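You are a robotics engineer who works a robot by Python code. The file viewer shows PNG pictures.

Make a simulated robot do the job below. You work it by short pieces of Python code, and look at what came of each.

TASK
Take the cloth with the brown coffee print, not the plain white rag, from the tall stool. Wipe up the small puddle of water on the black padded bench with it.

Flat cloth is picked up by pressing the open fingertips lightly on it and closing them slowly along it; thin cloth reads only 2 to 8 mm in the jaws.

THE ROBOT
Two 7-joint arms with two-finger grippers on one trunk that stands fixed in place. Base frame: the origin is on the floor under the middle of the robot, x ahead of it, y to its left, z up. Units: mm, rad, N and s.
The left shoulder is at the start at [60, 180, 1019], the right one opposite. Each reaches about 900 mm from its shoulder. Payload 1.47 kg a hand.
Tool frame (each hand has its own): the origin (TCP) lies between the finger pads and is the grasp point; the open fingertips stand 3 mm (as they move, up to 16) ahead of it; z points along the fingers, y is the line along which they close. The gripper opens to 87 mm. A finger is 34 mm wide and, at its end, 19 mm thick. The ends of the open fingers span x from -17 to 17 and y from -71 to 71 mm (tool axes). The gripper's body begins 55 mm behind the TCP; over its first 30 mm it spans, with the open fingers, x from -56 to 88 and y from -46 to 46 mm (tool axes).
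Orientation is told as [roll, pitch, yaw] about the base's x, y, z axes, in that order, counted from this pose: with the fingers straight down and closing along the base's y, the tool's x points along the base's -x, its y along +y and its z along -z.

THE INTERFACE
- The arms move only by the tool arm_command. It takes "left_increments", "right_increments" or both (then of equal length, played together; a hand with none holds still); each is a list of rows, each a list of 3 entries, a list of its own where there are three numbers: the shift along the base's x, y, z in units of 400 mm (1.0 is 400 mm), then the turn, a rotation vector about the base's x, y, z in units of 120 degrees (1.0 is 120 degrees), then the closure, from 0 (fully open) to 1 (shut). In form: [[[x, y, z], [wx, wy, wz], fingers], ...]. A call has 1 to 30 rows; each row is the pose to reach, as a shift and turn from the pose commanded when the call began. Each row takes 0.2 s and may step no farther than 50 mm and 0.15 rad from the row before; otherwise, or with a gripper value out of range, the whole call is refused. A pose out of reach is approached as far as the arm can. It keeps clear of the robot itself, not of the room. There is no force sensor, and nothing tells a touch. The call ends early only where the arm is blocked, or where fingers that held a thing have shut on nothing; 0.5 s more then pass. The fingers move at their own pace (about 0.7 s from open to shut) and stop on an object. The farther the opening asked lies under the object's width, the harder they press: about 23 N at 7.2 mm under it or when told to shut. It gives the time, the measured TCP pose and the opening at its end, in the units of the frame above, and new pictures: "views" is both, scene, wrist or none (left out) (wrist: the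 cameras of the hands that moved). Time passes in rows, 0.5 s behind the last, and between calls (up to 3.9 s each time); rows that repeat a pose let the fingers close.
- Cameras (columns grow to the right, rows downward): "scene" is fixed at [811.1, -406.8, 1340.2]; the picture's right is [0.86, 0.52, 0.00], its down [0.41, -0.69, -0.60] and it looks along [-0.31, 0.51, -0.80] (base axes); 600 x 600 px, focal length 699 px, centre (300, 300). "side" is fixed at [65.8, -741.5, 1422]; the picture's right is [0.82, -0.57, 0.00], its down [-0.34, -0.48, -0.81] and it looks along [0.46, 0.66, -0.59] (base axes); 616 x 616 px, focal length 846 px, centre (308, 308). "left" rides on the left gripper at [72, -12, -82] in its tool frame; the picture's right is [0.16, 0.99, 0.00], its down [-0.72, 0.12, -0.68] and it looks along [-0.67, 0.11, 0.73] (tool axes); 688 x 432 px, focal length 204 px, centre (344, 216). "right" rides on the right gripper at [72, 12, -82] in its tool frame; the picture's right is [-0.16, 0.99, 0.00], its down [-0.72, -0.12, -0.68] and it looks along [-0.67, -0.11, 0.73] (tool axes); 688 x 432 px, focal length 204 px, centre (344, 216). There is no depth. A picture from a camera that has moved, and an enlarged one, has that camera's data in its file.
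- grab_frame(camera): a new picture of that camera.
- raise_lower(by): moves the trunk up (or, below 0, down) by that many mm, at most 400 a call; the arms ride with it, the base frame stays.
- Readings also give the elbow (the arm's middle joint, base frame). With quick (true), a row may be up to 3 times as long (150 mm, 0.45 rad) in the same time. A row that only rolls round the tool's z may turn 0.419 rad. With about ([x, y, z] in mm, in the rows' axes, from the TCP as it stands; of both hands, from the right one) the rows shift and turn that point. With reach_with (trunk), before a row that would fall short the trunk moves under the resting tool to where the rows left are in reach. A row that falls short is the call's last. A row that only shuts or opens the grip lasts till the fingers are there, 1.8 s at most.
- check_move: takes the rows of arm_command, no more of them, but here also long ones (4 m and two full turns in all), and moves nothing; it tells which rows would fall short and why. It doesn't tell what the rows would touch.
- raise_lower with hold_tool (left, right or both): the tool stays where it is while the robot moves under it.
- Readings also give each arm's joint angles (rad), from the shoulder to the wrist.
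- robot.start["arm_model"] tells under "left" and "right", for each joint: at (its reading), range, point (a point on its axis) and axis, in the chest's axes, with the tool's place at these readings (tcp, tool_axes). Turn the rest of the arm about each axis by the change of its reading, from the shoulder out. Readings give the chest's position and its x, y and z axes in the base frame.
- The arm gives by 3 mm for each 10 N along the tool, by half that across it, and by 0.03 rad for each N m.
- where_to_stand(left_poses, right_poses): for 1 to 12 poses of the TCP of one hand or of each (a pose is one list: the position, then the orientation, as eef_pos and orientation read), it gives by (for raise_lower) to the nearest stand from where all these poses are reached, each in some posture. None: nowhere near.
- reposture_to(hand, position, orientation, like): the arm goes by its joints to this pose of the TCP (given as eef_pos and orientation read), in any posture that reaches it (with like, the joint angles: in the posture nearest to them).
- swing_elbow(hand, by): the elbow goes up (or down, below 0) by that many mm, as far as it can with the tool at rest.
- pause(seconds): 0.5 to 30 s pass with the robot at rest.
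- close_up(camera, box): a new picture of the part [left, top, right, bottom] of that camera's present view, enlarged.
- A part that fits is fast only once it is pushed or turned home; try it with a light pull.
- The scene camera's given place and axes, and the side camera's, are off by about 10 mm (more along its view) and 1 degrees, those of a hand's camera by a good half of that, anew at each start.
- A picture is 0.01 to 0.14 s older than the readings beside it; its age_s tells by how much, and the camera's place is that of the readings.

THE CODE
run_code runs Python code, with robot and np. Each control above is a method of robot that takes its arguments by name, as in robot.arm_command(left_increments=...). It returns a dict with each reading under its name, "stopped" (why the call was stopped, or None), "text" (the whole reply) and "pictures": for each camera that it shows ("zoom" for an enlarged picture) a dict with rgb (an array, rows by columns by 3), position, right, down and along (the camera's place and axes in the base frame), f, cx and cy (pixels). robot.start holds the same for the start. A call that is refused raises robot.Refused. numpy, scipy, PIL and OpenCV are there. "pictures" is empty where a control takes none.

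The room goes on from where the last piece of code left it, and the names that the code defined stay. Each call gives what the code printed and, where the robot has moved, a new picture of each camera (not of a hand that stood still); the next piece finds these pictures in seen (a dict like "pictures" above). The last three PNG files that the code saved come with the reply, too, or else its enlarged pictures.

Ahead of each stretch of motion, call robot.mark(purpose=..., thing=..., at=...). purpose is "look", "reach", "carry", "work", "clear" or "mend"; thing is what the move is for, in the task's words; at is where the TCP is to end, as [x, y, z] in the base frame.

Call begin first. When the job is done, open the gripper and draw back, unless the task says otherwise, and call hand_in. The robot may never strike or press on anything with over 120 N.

Request:
begin()

```text
The code runs in /workdir/runs/start0.
clock: 0.0
left_eef_pos: [473.8, 175.5, 833.9]
left_orientation: [0.0, 0.0, -0.001]
left_gripper_width: 86.8
left_joint angles: [-0.476, 0.644, -0.557, 2.1, -0.059, 0.48, 0.068]
left_elbow: [285.7, 184.4, 1307.2]
right_eef_pos: [555.4, -206.0, 931.3]
right_orientation: [-0.001, 0.0, 0.0]
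right_gripper_width: 86.7
right_joint angles: [-0.049, 0.524, -0.035, 1.751, -0.422, 0.918, 0.286]
right_elbow: [271.7, -270.8, 1303.2]
trunk travel left (down, up): [-19.0, 211.0]
chest position: [30.1, -0.6, 1019.7]
chest axes: [[1.0, -0.0002, 0.0], [0.0002, 1.0, 0.0], [0.0, 0.0, 1.0]]
at 0 s; pictures: scene, right, left, side
```

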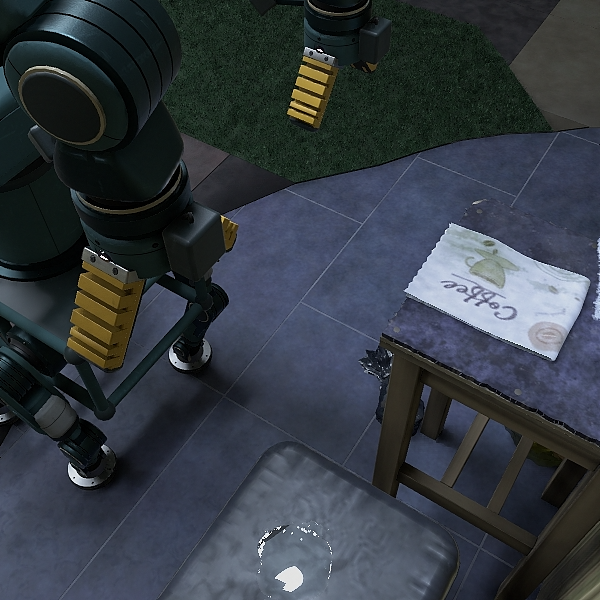

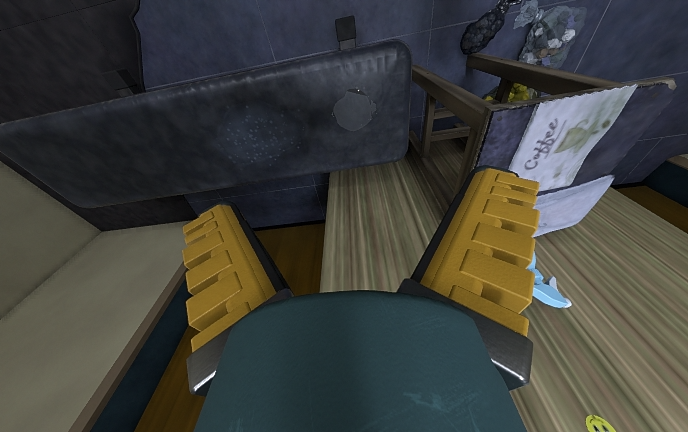

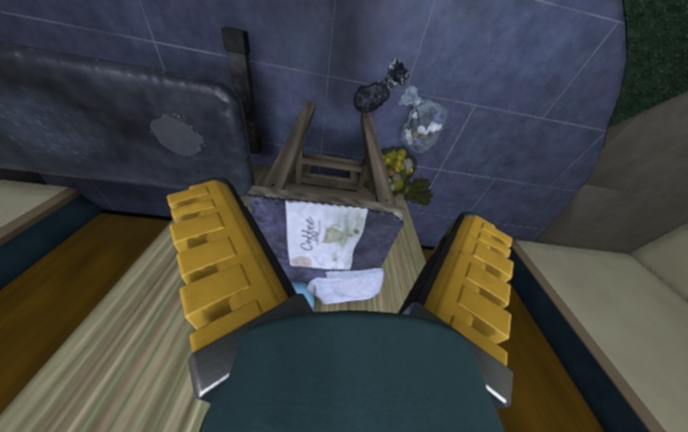

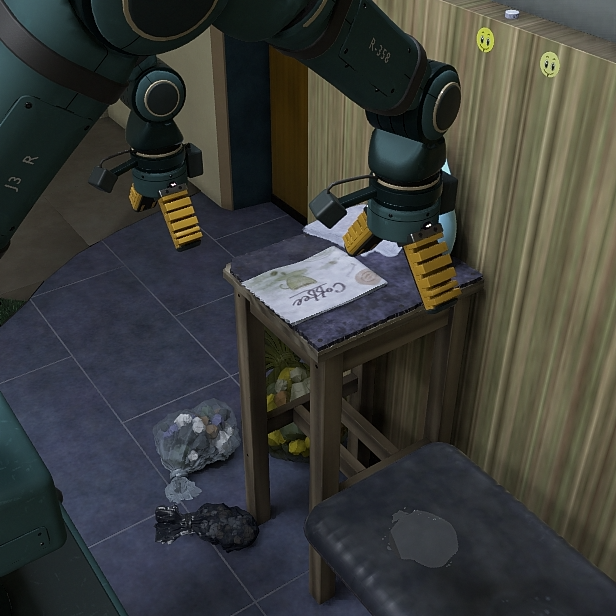

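```python
from PIL import Image
import os
print(robot.start.keys())
P=robot.start['pictures']
for k,v in P.items():
    print(k,{a:(b if a!='rgb' else b.shape) for a,b in v.items()})
print(robot.start['arm_model'])
z1=robot.close_up(camera='side',box=[200,170,500,400])
z2=robot.close_up(camera='scene',box=[370,180,600,450])
z3=robot.close_up(camera='side',box=[290,416,616,616])
```

```text
dict_keys(['stopped', 'text', 'clock', 'left_eef_pos', 'left_orientation', 'left_gripper_width', 'left_joint angles', 'left_elbow', 'right_eef_pos', 'right_orientation', 'right_gripper_width', 'right_joint angles', 'right_elbow', 'trunk travel left (down, up)', 'chest position', 'chest axes', 'pictures', 'arm_model'])
scene {'position': array([ 811.1, -406.8, 1340.2]), 'right': array([0.8562, 0.5166, 0.    ]), 'down': array([ 0.4145, -0.6869, -0.597 ]), 'along': array([-0.3084,  0.5111, -0.8023]), 'f': 699.1, 'cx': 300.0, 'cy': 300.0, 'age_s': 0.093, 'rgb': (600, 600, 3)}
right {'position': array([ 481.5, -194.6, 1012.9]), 'right': array([ 1.577e-01,  9.875e-01, -4.000e-04]), 'down': array([ 0.7227, -0.1152,  0.6816]), 'along': array([ 0.673 , -0.1077, -0.7317]), 'f': 204.2, 'cx': 344.0, 'cy': 216.0, 'age_s': 0.044, 'rgb': (432, 688, 3)}
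left {'position': array([401.8, 162.8, 915.7]), 'right': array([-1.586e-01,  9.873e-01,  7.000e-04]), 'down': array([0.7241, 0.1158, 0.6799]), 'along': array([ 0.6713,  0.1083, -0.7332]), 'f': 204.2, 'cx': 344.0, 'cy': 216.0, 'age_s': 0.024, 'rgb': (432, 688, 3)}
side {'position': array([  65.8, -741.5, 1422. ]), 'right': array([ 0.8203, -0.5719,  0.    ]), 'down': array([-0.3381, -0.485 , -0.8065]), 'along': array([ 0.4613,  0.6616, -0.5912]), 'f': 846.2, 'cx': 308.0, 'cy': 308.0, 'age_s': 0.067, 'rgb': (616, 616, 3)}
{'left': {'at': [-0.477, 0.64385, -0.55606, 2.09963, -0.05969, 0.48049, 0.06754], 'range': [[-2.25147, 2.25147], [-1.46608, 2.05949], [-2.56563, 2.56563], [0.03491, 2.56563], [-2.86234, 2.86234], [-2.00713, 2.00713], [-3.00197, 3.00197]], 'point': [[30.0, 122.9, -155.6], [30.0, 179.7, 0.0], [88.2, 181.4, 92.4], [255.9, 184.3, 287.9], [338.7, 180.9, 209.9], [444.1, 173.7, 7.2], [444.1, 173.7, -62.8]], 'axis': [[0.0, 0.3429, 0.9394], [0.4591, 0.8345, -0.3046], [-0.5333, -0.0153, -0.8458], [0.0149, 0.9995, -0.0275], [-0.4611, 0.0313, 0.8868], [0.0677, 0.9977, 0.0], [0.0, 0.0, 1.0]], 'slides': [False, False, False, False, False, False, False], 'tcp': [444.1, 173.7, -185.2], 'tool_axes': [[-1.0, 0.0002, 0.0], [0.0002, 1.0, 0.0], [0.0, 0.0, -1.0]]}, 'right': {'at': [-0.04922, 0.5243, -0.03508, 1.75109, -0.42307, 0.91839, 0.28693], 'range': [[-2.25147, 2.25147], [-1.46608, 2.05949], [-2.56563, 2.56563], [0.03491, 2.56563], [-2.86234, 2.86234], [-2.00713, 2.00713], [-3.00197, 3.00197]], 'point': [[30.0, -122.9, -155.6], [30.0, -179.7, 0.0], [84.6, -209.6, 89.7], [244.5, -272.6, 281.5], [350.7, -257.4, 243.4], [524.9, -206.0, 104.7], [524.9, -206.0, 34.7]], 'axis': [[0.0, 0.3429, -0.9394], [-0.0491, 0.9382, 0.3425], [0.5001, -0.2737, 0.8216], [-0.0188, 0.9451, 0.3263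], [0.7622, 0.2247, -0.6072], [-0.2828, 0.9592, 0.0], [0.0, 0.0, -1.0]], 'slides': [False, False, False, False, False, False, False], 'tcp': [524.9, -206.0, -87.7], 'tool_axes': [[-1.0, 0.0002, 0.0], [0.0002, 1.0, 0.0], [0.0, 0.0, -1.0]]}}
at 0 s; pictures: 002_zoom.png, 003_zoom.png, 004_zoom.png
```

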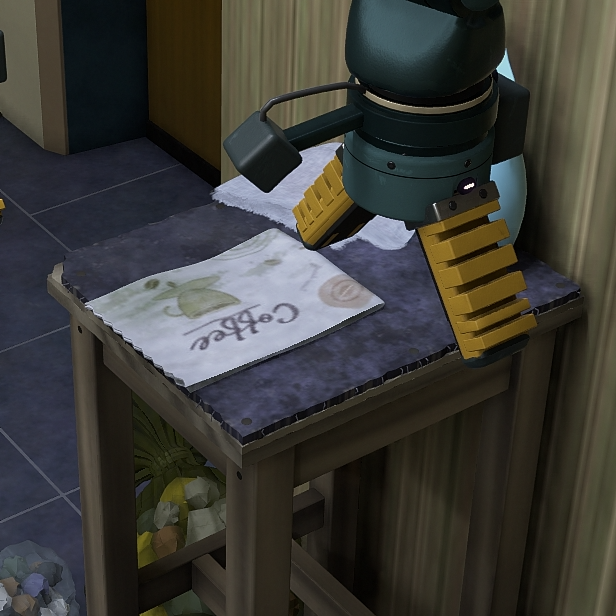

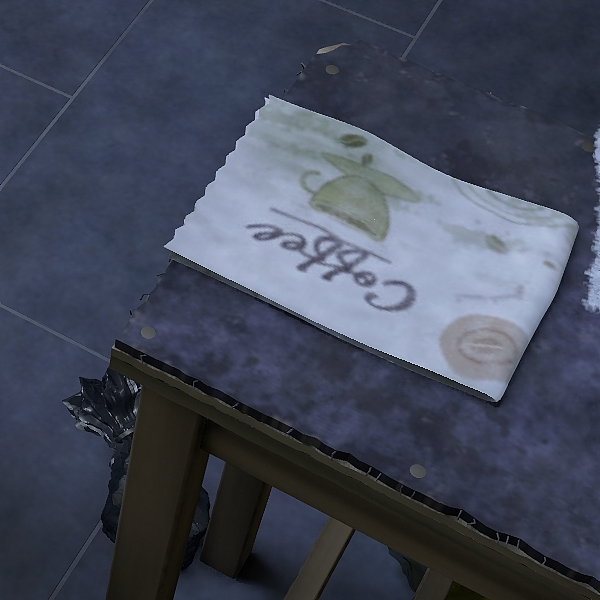

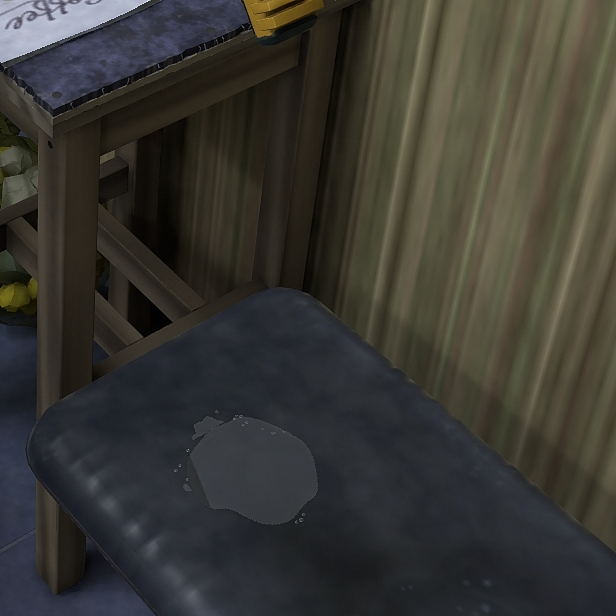

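```python
def ray(c,u,v):
    d=np.array(c['along'])+np.array(c['right'])*(u-c['cx'])/c['f']+np.array(c['down'])*(v-c['cy'])/c['f']
    return np.array(c['position'],float),d/np.linalg.norm(d)
def tri(obs):
    A=np.zeros((3,3));b=np.zeros(3);R=[]
    for c,u,v in obs:
        o,d=ray(c,u,v);M=np.eye(3)-np.outer(d,d);A+=M;b+=M@o;R.append((o,M))
    p=np.linalg.solve(A,b)
    return p.round(1),[round(float(np.linalg.norm(M@(p-o))),1) for o,M in R]
def onz(c,u,v,z):
    o,d=ray(c,u,v);return (o+d*(z-o[2])/d[2]).round(1)
def proj(c,p):
    q=np.array(p,float)-c['position'];w=q@c['along']
    return np.array([c['cx']+c['f']*(q@c['right'])/w,c['cy']+c['f']*(q@c['down'])/w])
Z1=z1['pictures']['zoom'];Z2=z2['pictures']['zoom'];Z3=z3['pictures']['zoom']
for n,a,b in [('near-right',(189,388),(165,246)),('near-left',(85,304),(269,96)),('far-right',(384,303),(498,401)),('far-left',(277,228),(577,219)),('tack',(246,421),(148,332)),('stool corner',(243,445),(115,345))]:
    print(n,tri([(Z1,*a),(Z2,*b)]))
z4=robot.close_up(camera='left',box=[230,170,420,320])
z5=robot.close_up(camera='right',box=[470,60,688,250])
z6=robot.close_up(camera='scene',box=[200,420,380,600])
```

```text
near-right (array([643.5, 130.8, 624.8]), [0.3, 0.3])
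near-left (array([644.2, 282.6, 614.5]), [1.2, 1.2])
far-right (array([843. , 138.4, 617.1]), [3.1, 3.1])
far-left (array([841.9, 285.7, 614.9]), [1.6, 1.6])
tack (array([660. ,  77.6, 618.5]), [1.3, 1.3])
stool corner (array([646.9,  63.8, 611.6]), [0.6, 0.6])
at 0 s; pictures: 005_zoom.png, 006_zoom.png, 007_zoom.png
```

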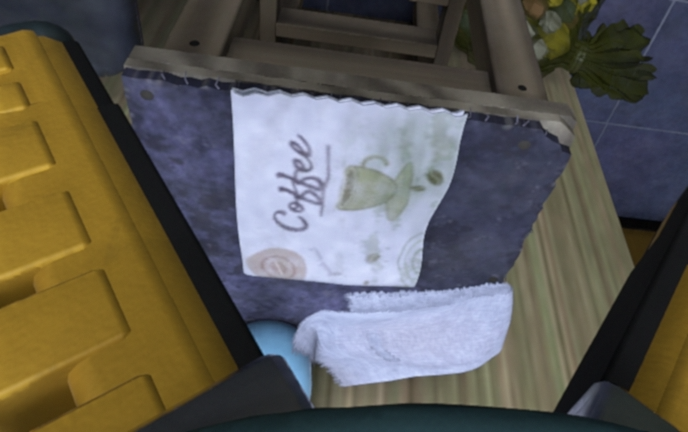

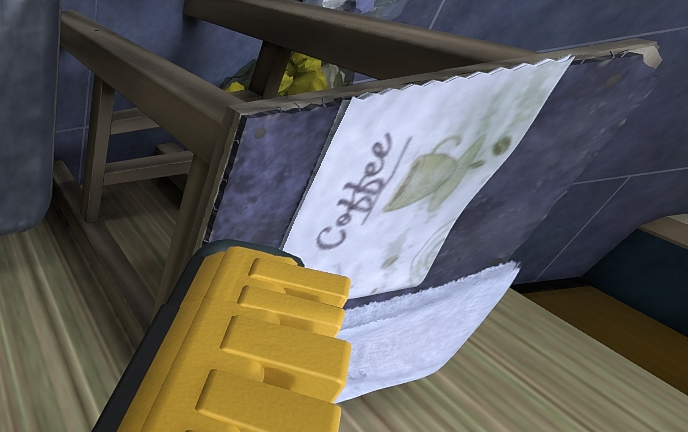

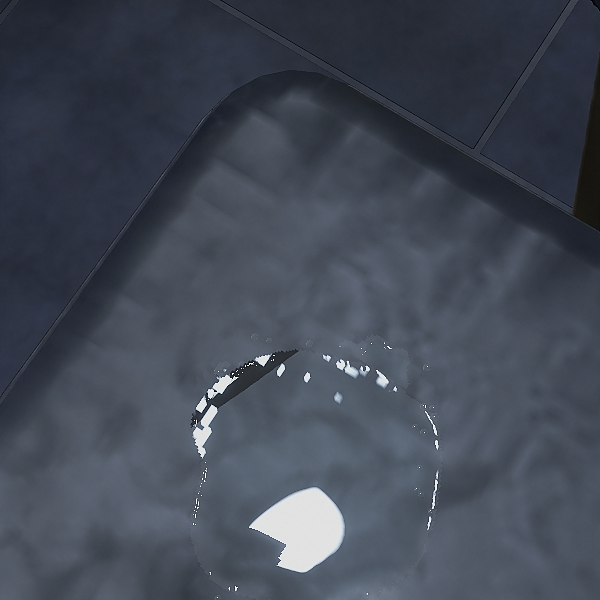

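```python
Z4=z4['pictures']['zoom'];Z5=z5['pictures']['zoom'];Z6=z6['pictures']['zoom']
print('near-right',tri([(Z1,189,388),(Z2,165,246),(Z4,232,89),(Z5,352,97)]))
print('near-left',tri([(Z1,85,304),(Z2,269,96),(Z4,467,113),(Z5,574,56)]))
print('far-left',tri([(Z1,277,228),(Z2,577,219),(Z4,417,287),(Z5,421,285)]))
print('far-right',tri([(Z1,384,303),(Z2,498,401),(Z4,245,274)]))
print('tack',tri([(Z1,246,421),(Z2,148,332),(Z4,148,95),(Z5,260,133)]))
print('tack hands',tri([(Z4,148,95),(Z5,260,133)]))
print('tack2',tri([(Z2,332,69),(Z4,524,145),(Z5,616,78)]))
print('puddle',tri([(P['side'],425,539),(P['scene'],295,562),(P['left'],177,134),(P['right'],353,110)]))
z7=robot.close_up(camera='left',box=[110,70,270,190])
z8=robot.close_up(camera='right',box=[290,40,430,170])
z9=robot.close_up(camera='side',box=[365,480,485,600])
```

```text
near-right (array([633.9, 109.8, 641.8]), [3.4, 15.8, 9.8, 10.2])
near-left (array([635.3, 256.1, 632.9]), [6.0, 15.2, 11.4, 12.2])
far-left (array([828.4, 258.4, 636.2]), [6.8, 13.3, 11.1, 11.7])
far-right (array([832.1, 112.7, 640.7]), [11.2, 11.2, 8.9])
tack (array([650.7,  57.5, 636.4]), [5.2, 15.0, 9.3, 8.8])
tack hands (array([640.1,  51. , 644.9]), [2.6, 2.6])
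tack2 (array([660.9, 300.8, 628.5]), [13.8, 9.7, 15.9])
puddle (array([ 655.3, -192.5,  427.3]), [2.7, 16.3, 8.7, 10.0])
at 0 s; pictures: 008_zoom.png, 009_zoom.png, 010_zoom.png
```

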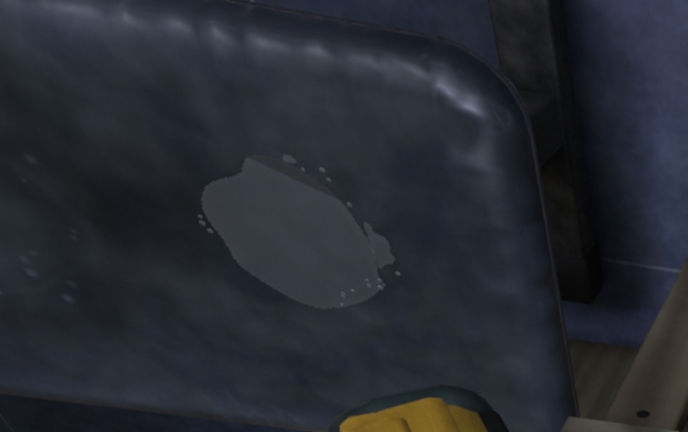

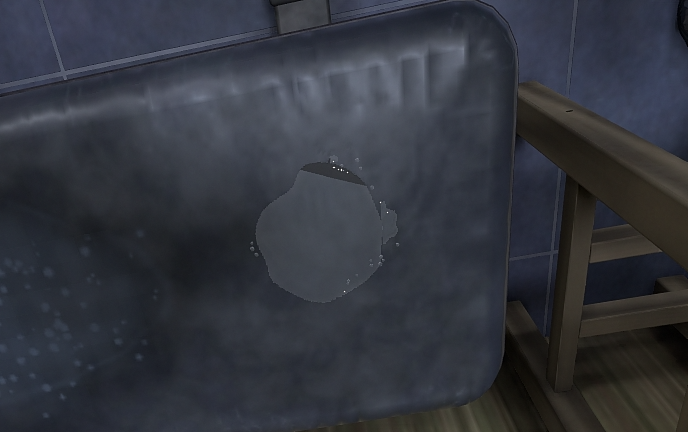

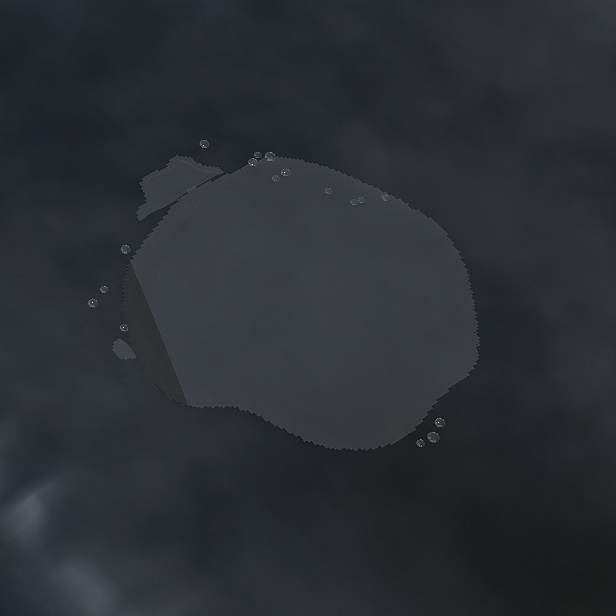

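```python
Z7=z7['pictures']['zoom'];Z8=z8['pictures']['zoom'];Z9=z9['pictures']['zoom']
import cv2
def zoom(cam,box): return robot.close_up(camera=cam,box=box)['pictures']['zoom']
F1=zoom('scene',[50,200,250,400]);F2=zoom('scene',[270,20,400,150]);F3=zoom('side',[330,180,480,330]);F4=zoom('side',[100,150,220,270])
def mark(c,pts,col=(255,0,0),im=None):
    im=c['rgb'].copy() if im is None else im
    for p in pts:
        u,v=proj(c,p)
        if abs(u)<5000 and abs(v)<5000: cv2.circle(im,(int(round(u)),int(round(v))),3,col,1)
    return im
def tips(t): return [np.array(t)+[a,b,-3] for a in(-17,17) for b in(-62.5,-43.5,43.5,62.5)]
L0=robot.start['left_eef_pos'];R0=robot.start['right_eef_pos']
def br(im,g=0.6): return (255*(im/255.)**g).astype(np.uint8)
a=np.hstack([mark(F1,tips(R0),im=br(F1['rgb'])),mark(F2,tips(L0),im=br(F2['rgb']))]);b=np.hstack([mark(F3,tips(R0),im=br(F3['rgb'])),mark(F4,tips(L0),im=br(F4['rgb']))])
Image.fromarray(a).save('a.png');Image.fromarray(b).save('b.png')
c=np.hstack([mark(P['right'],tips(R0),im=br(P['right']['rgb'])),mark(P['left'],tips(L0),im=br(P['left']['rgb']))]);Image.fromarray(c).save('c.png')
```

```text
at 0 s; pictures: a.png, b.png, c.png
```

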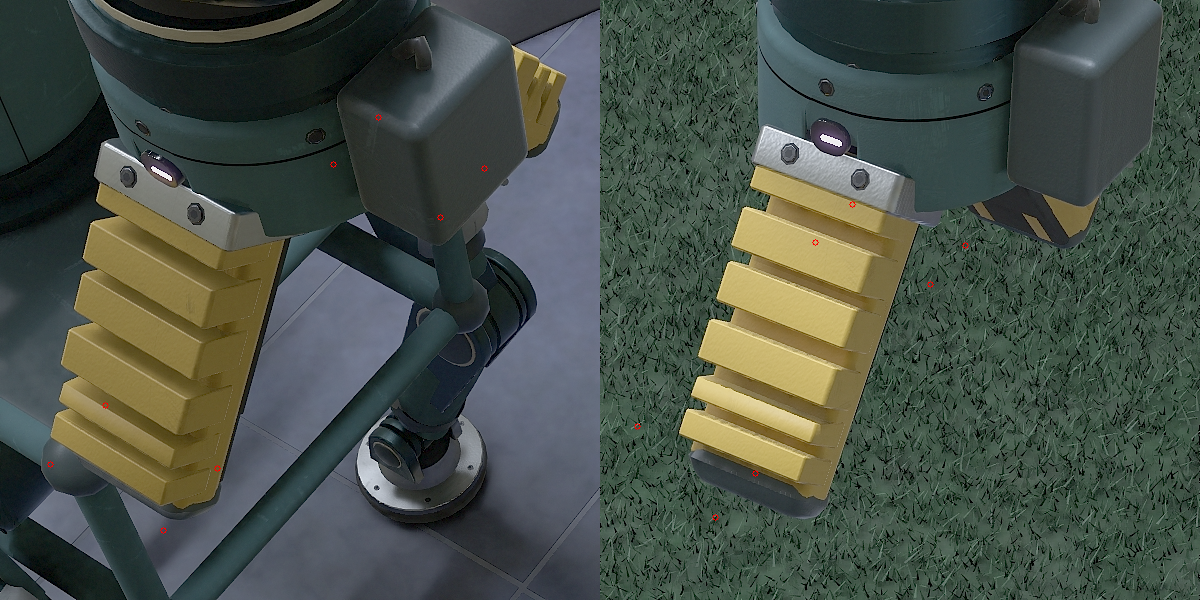

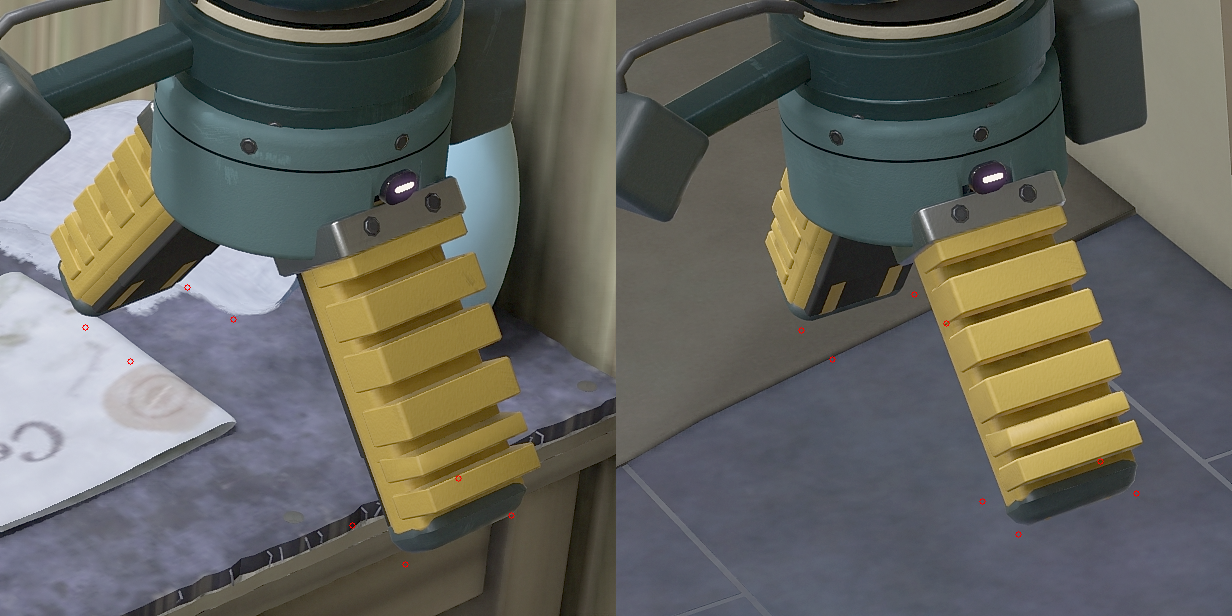

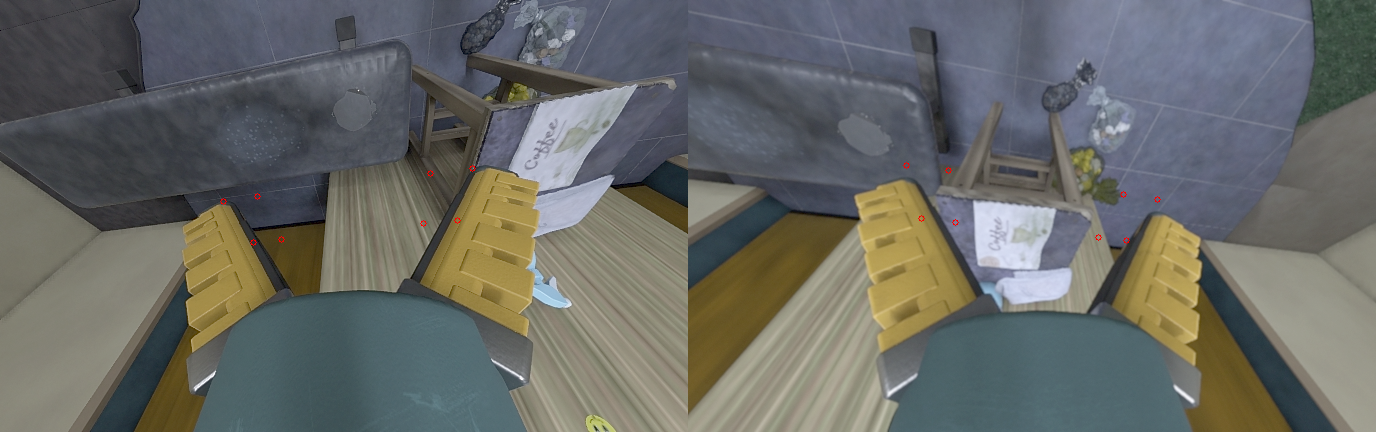

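```python
G1=zoom('scene',[240,500,340,600]);G2=zoom('right',[325,80,395,140]);G3=zoom('scene',[200,130,600,530]);G4=zoom('side',[0,300,316,616]);G5=zoom('left',[130,0,474,216]);G6=zoom('right',[300,0,560,163])
Image.fromarray(br(G1['rgb'])).save('a.png')
b=np.zeros((616,1216,3),np.uint8);b[:600,:600]=br(G3['rgb']);b[:,600:]=br(G4['rgb']);Image.fromarray(b).save('b.png')
Image.fromarray(np.vstack([br(G5['rgb']),br(G6['rgb']),br(G2['rgb'])])).save('c.png')
```

```text
at 0 s; pictures: a.png, b.png, c.png
```

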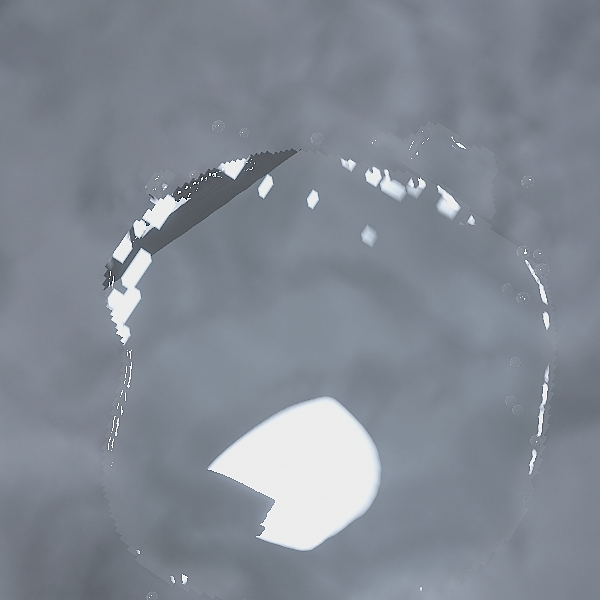

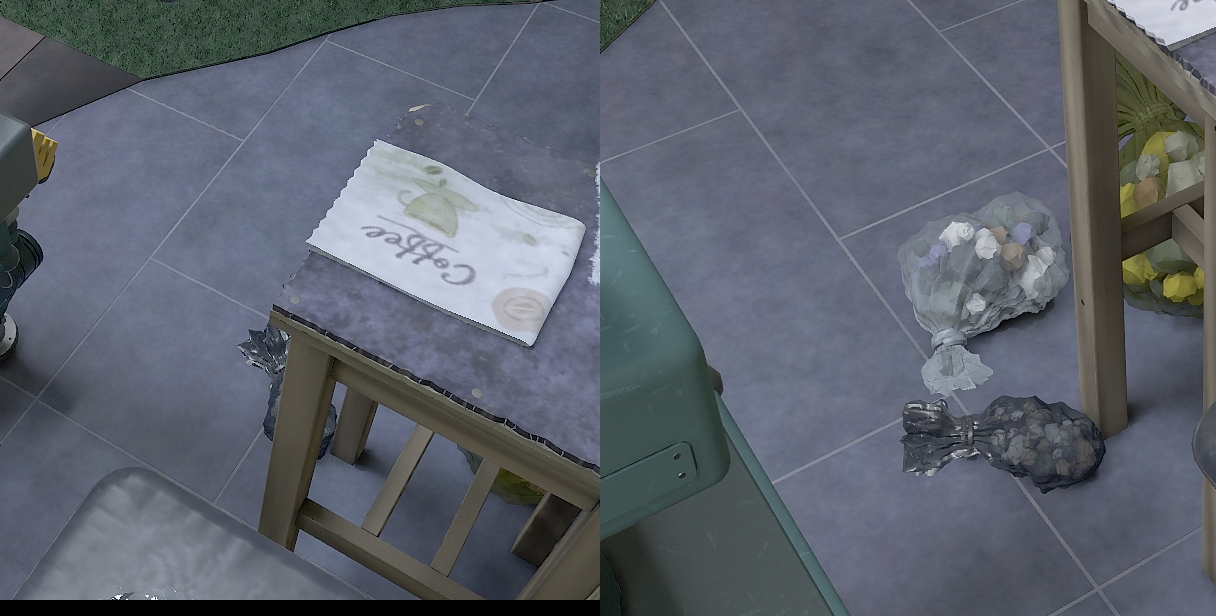

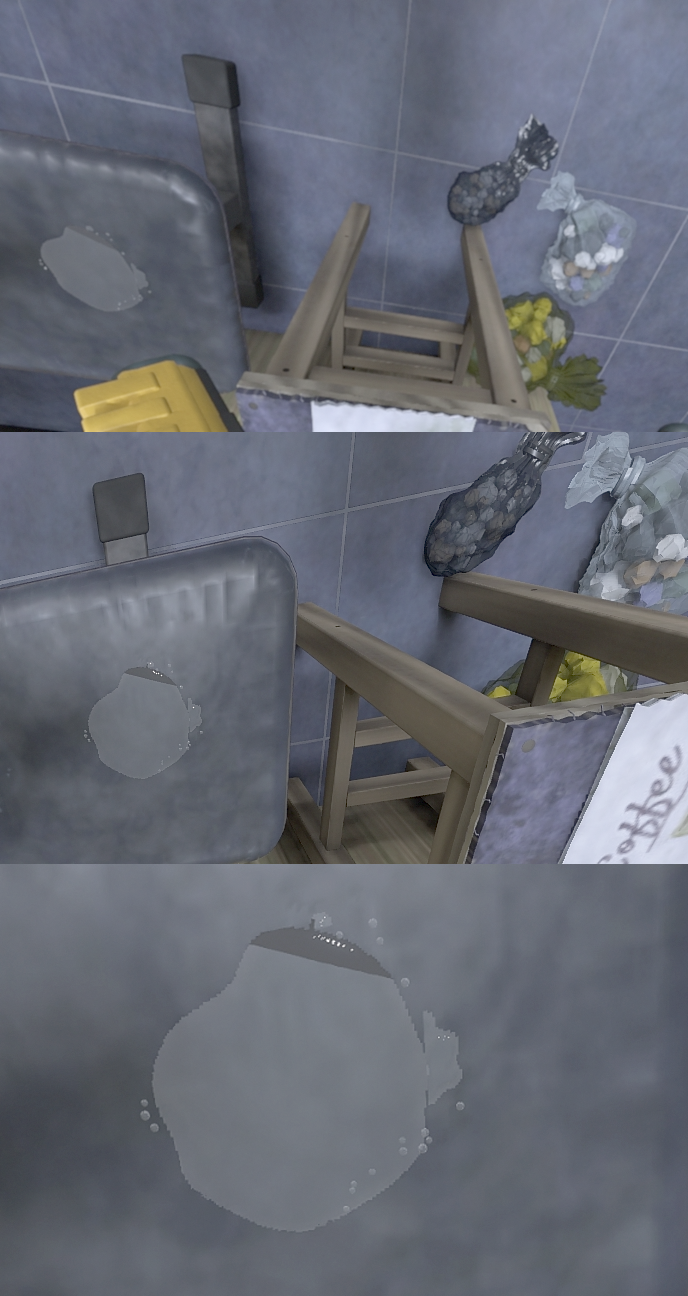

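```python
for n,c,pts in [('scene',G3,[(37,398),(215,502),(151,259),(244,139),(326,40),(474,100),(538,4)]),('side',G4,[(498,588),(239,238),(141,111),(448,149),(340,31)]),('left',G5,[(397,152),(48,84),(381,304),(615,341),(685,209)]),('right',G6,[(347,78),(325,307)])]:
    for p in pts: print(n,p,onz(c,*p,0))
```

```text
scene (37, 398) [289.2 141.8   0. ]
scene (215, 502) [587.  135.2  -0. ]
scene (151, 259) [301.4 441.    0. ]
scene (244, 139) [306.  746.2   0. ]
scene (326, 40) [ 318.9 1049.2    0. ]
scene (474, 100) [ 613.8 1042.6    0. ]
scene (538, 4) [ 626.5 1354.7    0. ]
side (498, 588) [544.2 121.8   0. ]
side (239, 238) [545.3 724.3   0. ]
side (141, 111) [ 541.3 1026.     0. ]
side (448, 149) [841.7 721.2   0. ]
side (340, 31) [ 846.4 1033.5    0. ]
left (397, 152) [544.5 127.7   0. ]
left (48, 84) [ 542.6 -471.1    0. ]
left (381, 304) [849.4 122.5   0. ]
left (615, 341) [854.6 716.3   0. ]
left (685, 209) [547.9 715.5   0. ]
right (347, 78) [541.4 118.7   0. ]
right (325, 307) [842.6 119.    0. ]
at 0 s; pictures: none, as the robot has not moved
```

```python
from scipy.spatial.transform import Rotation as Rot
from scipy.optimize import least_squares
def corr(c,x):
    B=np.array([c['right'],c['down'],c['along']]).T
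    B2=B@Rot.from_rotvec(x[3:]).as_matrix()
    d=dict(c);d['position']=np.array(c['position'])+B@x[:3];d['right'],d['down'],d['along']=B2.T
    return d
S,D,L,R='scene','side','left','right'
pts={
'tA':[(S,G3,215,502),(D,G4,498,588),(L,G5,397,152),(R,G6,347,78)],
'tB':[(S,G3,474,100),(D,G4,141,111)],
'tC':[(D,G4,239,238),(L,G5,685,209)],
'tD':[(D,G4,448,149),(L,G5,615,341)],
'tE':[(L,G5,381,304),(R,G6,325,307)],
'nr':[(D,Z1,189,388),(S,Z2,165,246),(L,Z4,232,89),(R,Z5,352,97)],
'nl':[(D,Z1,85,304),(S,Z2,269,96),(L,Z4,467,113),(R,Z5,574,56)],
'fl':[(D,Z1,277,228),(S,Z2,577,219),(L,Z4,417,287),(R,Z5,421,285)],
'fr':[(D,Z1,384,303),(S,Z2,498,401),(L,Z4,245,274)],
'k1':[(D,Z1,246,421),(S,Z2,148,332),(L,Z4,148,95),(R,Z5,260,133)],
'k2':[(S,Z2,332,69),(L,Z4,524,145),(R,Z5,616,78)],
'k3':[(S,Z2,418,471),(D,F3,293,517)],
'bean':[(D,Z1,152,284),(S,Z2,352,141),(L,Z4,435,177),(R,Z5,502,146)],
'd1':[(D,Z9,204,144),(R,G2,460,1106-864),(L,Z7,398,273),(S,G1,527,181)],
'd2':[(D,Z9,125,249),(R,G2,405,982-864),(L,Z7,349,204),(S,G1,317,139)],
'd3':[(D,Z9,92,302),(R,G2,373,923-864),(L,Z7,322,170),(S,G1,218,127)],
'd4':[(D,Z9,420,443),(R,G2,144,1102-864),(L,Z7,199,216),(S,G1,152,597)],
}
hand={ # points on the hands, offset from TCP (both hands have the same orientation)
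'led':[(S,F1,161,174,R0),(S,F2,231,139,L0),(D,F3,404,187,R0),(D,F4,377,177,L0)],
's1':[(S,F1,127,176,R0),(S,F2,189,153,L0),(D,F3,371,226,R0),(D,F4,344,214,L0)],
's2':[(S,F1,195,213,R0),(S,F2,260,179,L0),(D,F3,433,202,R0),(D,F4,412,193,L0)],
's3':[(S,F1,142,128,R0),(S,F2,226,87,L0),(D,F3,402,142,R0),(D,F4,365,134,L0)]}
cams=[S,D,L,R]
def BA(pts,verbose=True):
    names=list(pts);hn=list(hand)
    x0=np.concatenate([np.zeros(24)]+[tri([o[1:] for o in pts[n]])[0] for n in names]+[[0,-40,70.] for n in hn])
    def res(x):
        C={c:x[6*i:6*i+6] for i,c in enumerate(cams)};r=[]
        for c in cams:
            s=1 if c in(S,D) else .55
            r+=list(C[c][:3]/(np.array([7,7,12])*s))+list(C[c][3:]/(0.013*s))
        X=x[24:].reshape(-1,3)
        for n,p in zip(names,X):
            for cn,c,u,v in pts[n]:
                sg=max(1.0,c['f']*0.0008)*(2.5 if n in('fl','fr','nr','nl') else 1)
                r+=list((proj(corr(c,C[cn]),p)-[u,v])/sg)
            if n[0]=='t': r.append(p[2]/1.)
        H=dict(zip(hn,X[len(names):]))
        for n in hn:
            for cn,c,u,v,t in hand[n]:
                r+=list((proj(corr(c,C[cn]),H[n]+t)-[u,v])/(c['f']*0.0015))
        r+=[H['led'][0]/.5,(H['s1'][0]+H['s2'][0])/.5,H['s3'][0]/.5]
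        return np.array(r)
    s=least_squares(res,x0,x_scale='jac',loss='soft_l1')
    cov=np.linalg.inv(s.jac.T@s.jac);sd=np.sqrt(np.diag(cov))
    C={c:s.x[6*i:6*i+6] for i,c in enumerate(cams)}
    X=dict(zip(names+hn,s.x[24:].reshape(-1,3)));SD=dict(zip(names+hn,sd[24:].reshape(-1,3)))
    if verbose:
        print('cost',s.cost,'n',len(s.fun),'max',abs(s.fun).max())
        for c in cams: print(c,C[c][:3].round(1),np.degrees(C[c][3:]).round(2))
        for n in X: print(n,X[n].round(1),SD[n].round(1))
    return C,X
C,X=BA(pts)
```

```text
cost 16.659362861847367 n 176 max 2.8385755238958175
scene [5.7 1.8 2.8] [ 0.44 -2.08 -0.85]
side [-1.7 -1.6 -3.1] [-0.04  0.11  0.12]
left [-0.8 -1.4 -3.6] [-0.03  0.22 -0.26]
right [0.5 2.8 0.4] [0.08 0.   0.33]
tA [ 5.444e+02  1.239e+02 -4.000e-01] [4.  4.5 1.1]
tB [5.4290e+02 1.0276e+03 1.0000e-01] [3.9 7.7 1. ]
tC [5.438e+02 7.185e+02 2.000e-01] [4.4 7.  1. ]
tD [8.454e+02 7.193e+02 1.000e-01] [5.6 7.  1. ]
tE [847. 123.  -0.] [4.9 4.7 1. ]
nr [623.3 102.1 652.9] [1.8 3.  3.5]
nl [621.3 240.6 649.6] [1.7 3.3 3.6]
fl [808.9 244.6 651.2] [2.1 3.6 3.9]
fr [814.8 106.8 650.1] [2.1 3.3 3.8]
k1 [641.1  51.2 646.3] [1.6 2.8 3.1]
k2 [643.  283.6 647.4] [1.5 3.2 3.4]
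k3 [796.2  49.6 644.9] [1.8 3.2 3.6]
bean [678.7 232.6 650.6] [1.5 3.  3.3]
d1 [ 663.6 -136.3  438.3] [2.6 3.2 3. ]
d2 [ 620.3 -153.   438.9] [2.5 3.2 3. ]
d3 [ 600.9 -162.3  439.2] [2.5 3.2 3. ]
d4 [ 643.6 -249.8  439. ] [2.7 3.4 3. ]
led [  0.4 -32.1  80.4] [0.6 3.  3.5]
s1 [ -9.5 -33.4  74.5] [0.5 2.9 3.5]
s2 [  9.5 -33.4  74.5] [0.5 2.9 3.5]
s3 [ -0.3 -31.8  93.3] [0.5 3.  3.5]
at 0 s; pictures: none, as the robot has not moved
```

```python
def ortho(c,z,xr,yr,s=2,grid=50,g=0.6):
    xs=np.arange(xr[1],xr[0],-1/s);ys=np.arange(yr[1],yr[0],-1/s)
    XX,YY=np.meshgrid(xs,ys,indexing='ij');Q=np.stack([XX,YY,np.full_like(XX,z)],-1)-c['position']
    w=Q@c['along'];u=c['cx']+c['f']*(Q@c['right'])/w;v=c['cy']+c['f']*(Q@c['down'])/w
    im=cv2.remap(br(c['rgb'],g),u.astype(np.float32),v.astype(np.float32),cv2.INTER_LINEAR)
    ov=im.copy()
    for x in range(int(np.ceil(xr[0]/grid))*grid,int(xr[1]),grid):
        r=int((xr[1]-x)*s);cv2.line(ov,(0,r),(im.shape[1],r),(255,255,0),1);cv2.putText(im,str(x),(2,r-2),0,.4,(255,255,0));cv2.putText(ov,str(x),(2,r-2),0,.4,(255,255,0))
    for y in range(int(np.ceil(yr[0]/grid))*grid,int(yr[1]),grid):
        q=int((yr[1]-y)*s);cv2.line(ov,(q,0),(q,im.shape[0]),(255,255,0),1);cv2.putText(im,str(y),(q+2,12),0,.4,(255,255,0));cv2.putText(ov,str(y),(q+2,12),0,.4,(255,255,0))
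    return (im*.75+ov*.25).astype(np.uint8)
Image.fromarray(np.hstack([ortho(corr(c,C[n]),650,(580,1020),(0,360),1.5) for n,c in[(D,Z1),(S,Z2),(L,Z4)]])).save('a.png')
Image.fromarray(np.hstack([ortho(corr(c,C[n]),438,(480,860),(-420,20),1.5) for n,c in[(D,Z3),(R,Z8)]])).save('b.png')
from scipy.spatial.transform import Slerp
cur={'p':np.array(R0,float),'R':Rot.identity()}
def ori(tilt,az,roll=0):  # fingers lean outward by tilt toward azimuth az; roll about the vertical first
    return Rot.from_euler('z',az,degrees=True)*Rot.from_euler('y',-tilt,degrees=True)*Rot.from_euler('z',roll,degrees=True)
def row(p,Rr,g): return [list((np.array(p)-cur['p'])/400),list((Rr*cur['R'].inv()).as_rotvec()/np.radians(120)),float(g)]
for p,t,az in [((717,173,655),20,27),((717,173,655),30,27),((690,165,655),15,27),((690,165,655),25,27),((675,170,655),10,27),((675,170,655),20,27),((650,-195,460),10,0),((650,-195,460),20,0),((690,-195,460),25,0)]:
    e=list(ori(t,az).as_euler('xyz'))
    print(p,t,az,robot.where_to_stand(right_poses=[list(p)+e])['text'])
    print('   ',robot.check_move(right_increments=[row(p,ori(t,az),0)])['text'])
```

```text
(717, 173, 655) 20 27 by: None
    every row is in reach
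(717, 173, 655) 30 27 by: None
    every row is in reach
(690, 165, 655) 15 27 by: None
    every row is in reach
(690, 165, 655) 25 27 by: 0.0
    every row is in reach
(675, 170, 655) 10 27 by: None
    every row is in reach
(675, 170, 655) 20 27 by: 0.0
    every row is in reach
(650, -195, 460) 10 0 by: 0.0
    every row is in reach
(650, -195, 460) 20 0 by: 0.0
    every row is in reach
(690, -195, 460) 25 0 by: None
    every row is in reach
at 0 s; pictures: scene, side, a.png, b.png
```

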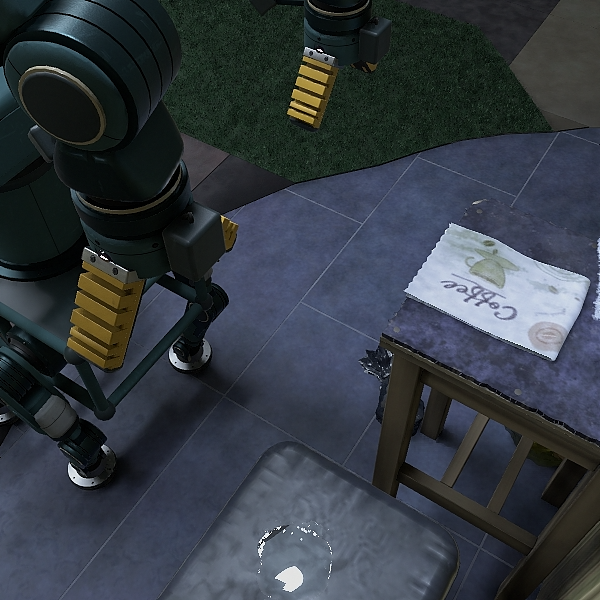

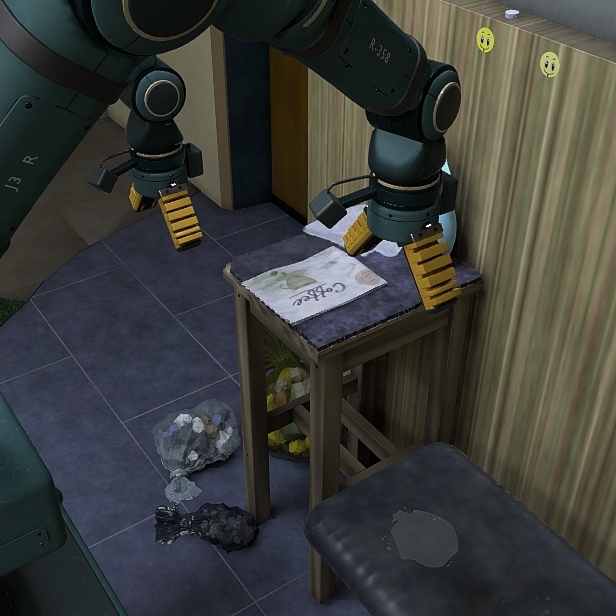

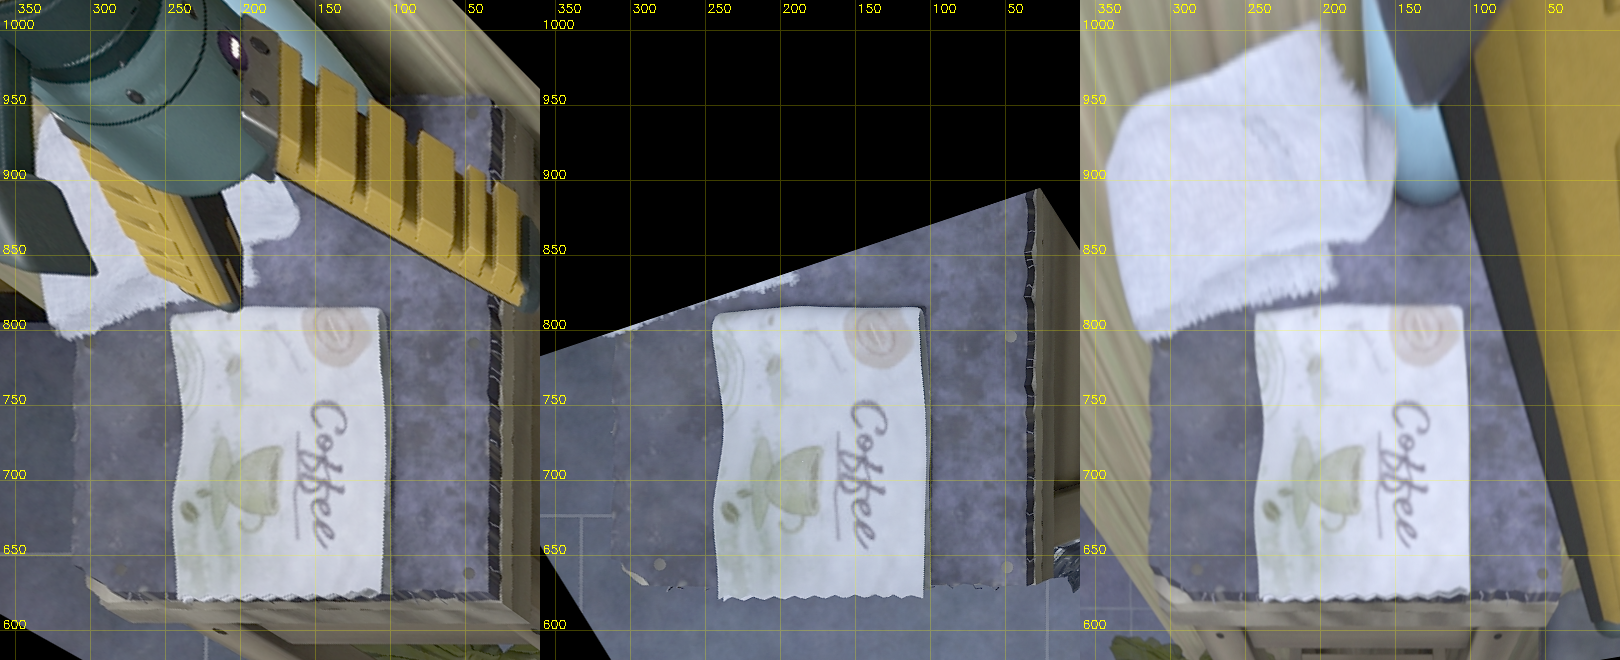

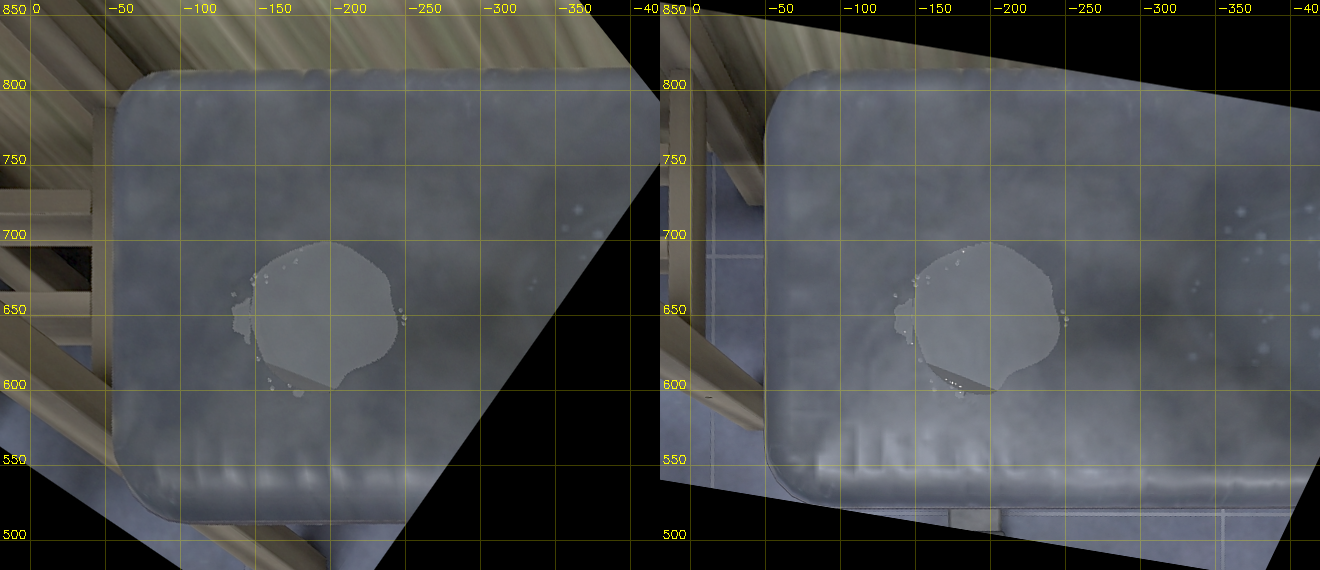

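```python
for p,t,az,ro in [((717,173,662),0,0,27),((700,170,662),0,0,27),((685,165,662),0,0,27),((670,165,662),0,0,27),((655,160,662),0,0,27),((717,173,662),10,27,0),((700,170,662),10,27,0),((700,170,662),5,27,0),((690,170,662),10,60,0),((700,170,662),15,60,0),((690,170,662),15,90,0),((680,170,662),15,90,0),
   ((650,-195,455),0,0,0),((650,-195,455),5,0,0),((670,-195,455),10,0,0),((690,-195,455),10,0,0),((690,-195,455),15,0,0),((700,-195,455),20,0,0)]:
    print(p,t,az,ro,robot.check_move(right_increments=[row(p,ori(t,az,ro),0)])['text'])
H1=zoom('right',[190,80,330,190]);H2=zoom('right',[500,160,640,330]);H3=zoom('scene',[395,250,495,350])
```

```text
(717, 173, 662) 0 0 27 right hand would fall short: row 1 (row 1: the arm is stretched; short by 80.0 mm and 0.087 rad; no clear posture reaches the last pose from here; with reach_with the robot looks for a place from which the rows are in reach)
(700, 170, 662) 0 0 27 right hand would fall short: row 1 (row 1: the arm is stretched; short by 58.0 mm and 0.07 rad; no clear posture reaches the last pose from here; with reach_with the robot looks for a place from which the rows are in reach)
(685, 165, 662) 0 0 27 right hand would fall short: row 1 (row 1: the arm is stretched; short by 39.0 mm and 0.035 rad; no clear posture reaches the last pose from here; it does with the tool turned by [0.244, -0.471, 0.0] rad about the base axes; with reach_with the robot looks for a place from which the rows are in reach)
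(670, 165, 662) 0 0 27 right hand would fall short: row 1 (row 1: the arm is stretched; short by 21.0 mm and 0.017 rad; no clear posture reaches the last pose from here; it does with the tool turned by [0.244, -0.471, 0.0] rad about the base axes; with reach_with the robot looks for a place from which the rows are in reach)
(655, 160, 662) 0 0 27 every row is in reach
(717, 173, 662) 10 27 0 right hand would fall short: row 1 (row 1: the arm is stretched; short by 38.0 mm and 0.035 rad; no clear posture reaches the last pose from here; with reach_with the robot looks for a place from which the rows are in reach)
(700, 170, 662) 10 27 0 right hand would fall short: row 1 (row 1: the arm is stretched; short by 16.0 mm and 0.017 rad; no clear posture reaches the last pose from here; it does with the tool turned by [0.244, -0.471, 0.0] rad about the base axes; with reach_with the robot looks for a place from which the rows are in reach)
(700, 170, 662) 5 27 0 right hand would fall short: row 1 (row 1: the arm is stretched; short by 37.0 mm and 0.035 rad; no clear posture reaches the last pose from here; it does with the tool turned by [0.244, -0.471, 0.0] rad about the base axes; with reach_with the robot looks for a place from which the rows are in reach)
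(690, 170, 662) 10 60 0 right hand would fall short: row 1 (row 1: the arm is stretched; short by 11.0 mm and 0.017 rad; no clear posture reaches the last pose from here; it does with the tool turned by [0.454, -0.262, 0.0] rad about the base axes; with reach_with the robot looks for a place from which the rows are in reach)
(700, 170, 662) 15 60 0 right hand would fall short: row 1 (row 1: the arm is stretched; short by 5.0 mm and 0.017 rad; no clear posture reaches the last pose from here; it does with the tool turned by [0.454, -0.262, 0.0] rad about the base axes; with reach_with the robot looks for a place from which the rows are in reach)
(690, 170, 662) 15 90 0 right hand would fall short: row 1 (row 1: the arm is stretched; short by 18.0 mm and 0.052 rad; no clear posture reaches the last pose from here; it does with the tool turned by [0.0, -0.506, -0.14] rad about the base axes; with reach_with the robot looks for a place from which the rows are in reach)
(680, 170, 662) 15 90 0 right hand would fall short: row 1 (row 1: the arm is stretched; short by 6.0 mm and 0.017 rad; no clear posture reaches the last pose from here; it does with the tool turned by [0.0, -0.506, -0.14] rad about the base axes; with reach_with the robot looks for a place from which the rows are in reach)
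(650, -195, 455) 0 0 0 every row is in reach
(650, -195, 455) 5 0 0 every row is in reach
(670, -195, 455) 10 0 0 every row is in reach
(690, -195, 455) 10 0 0 every row is in reach
(690, -195, 455) 15 0 0 every row is in reach
(700, -195, 455) 20 0 0 every row is in reach
at 0 s; pictures: scene, side, 058_zoom.png, 059_zoom.png, 060_zoom.png
```

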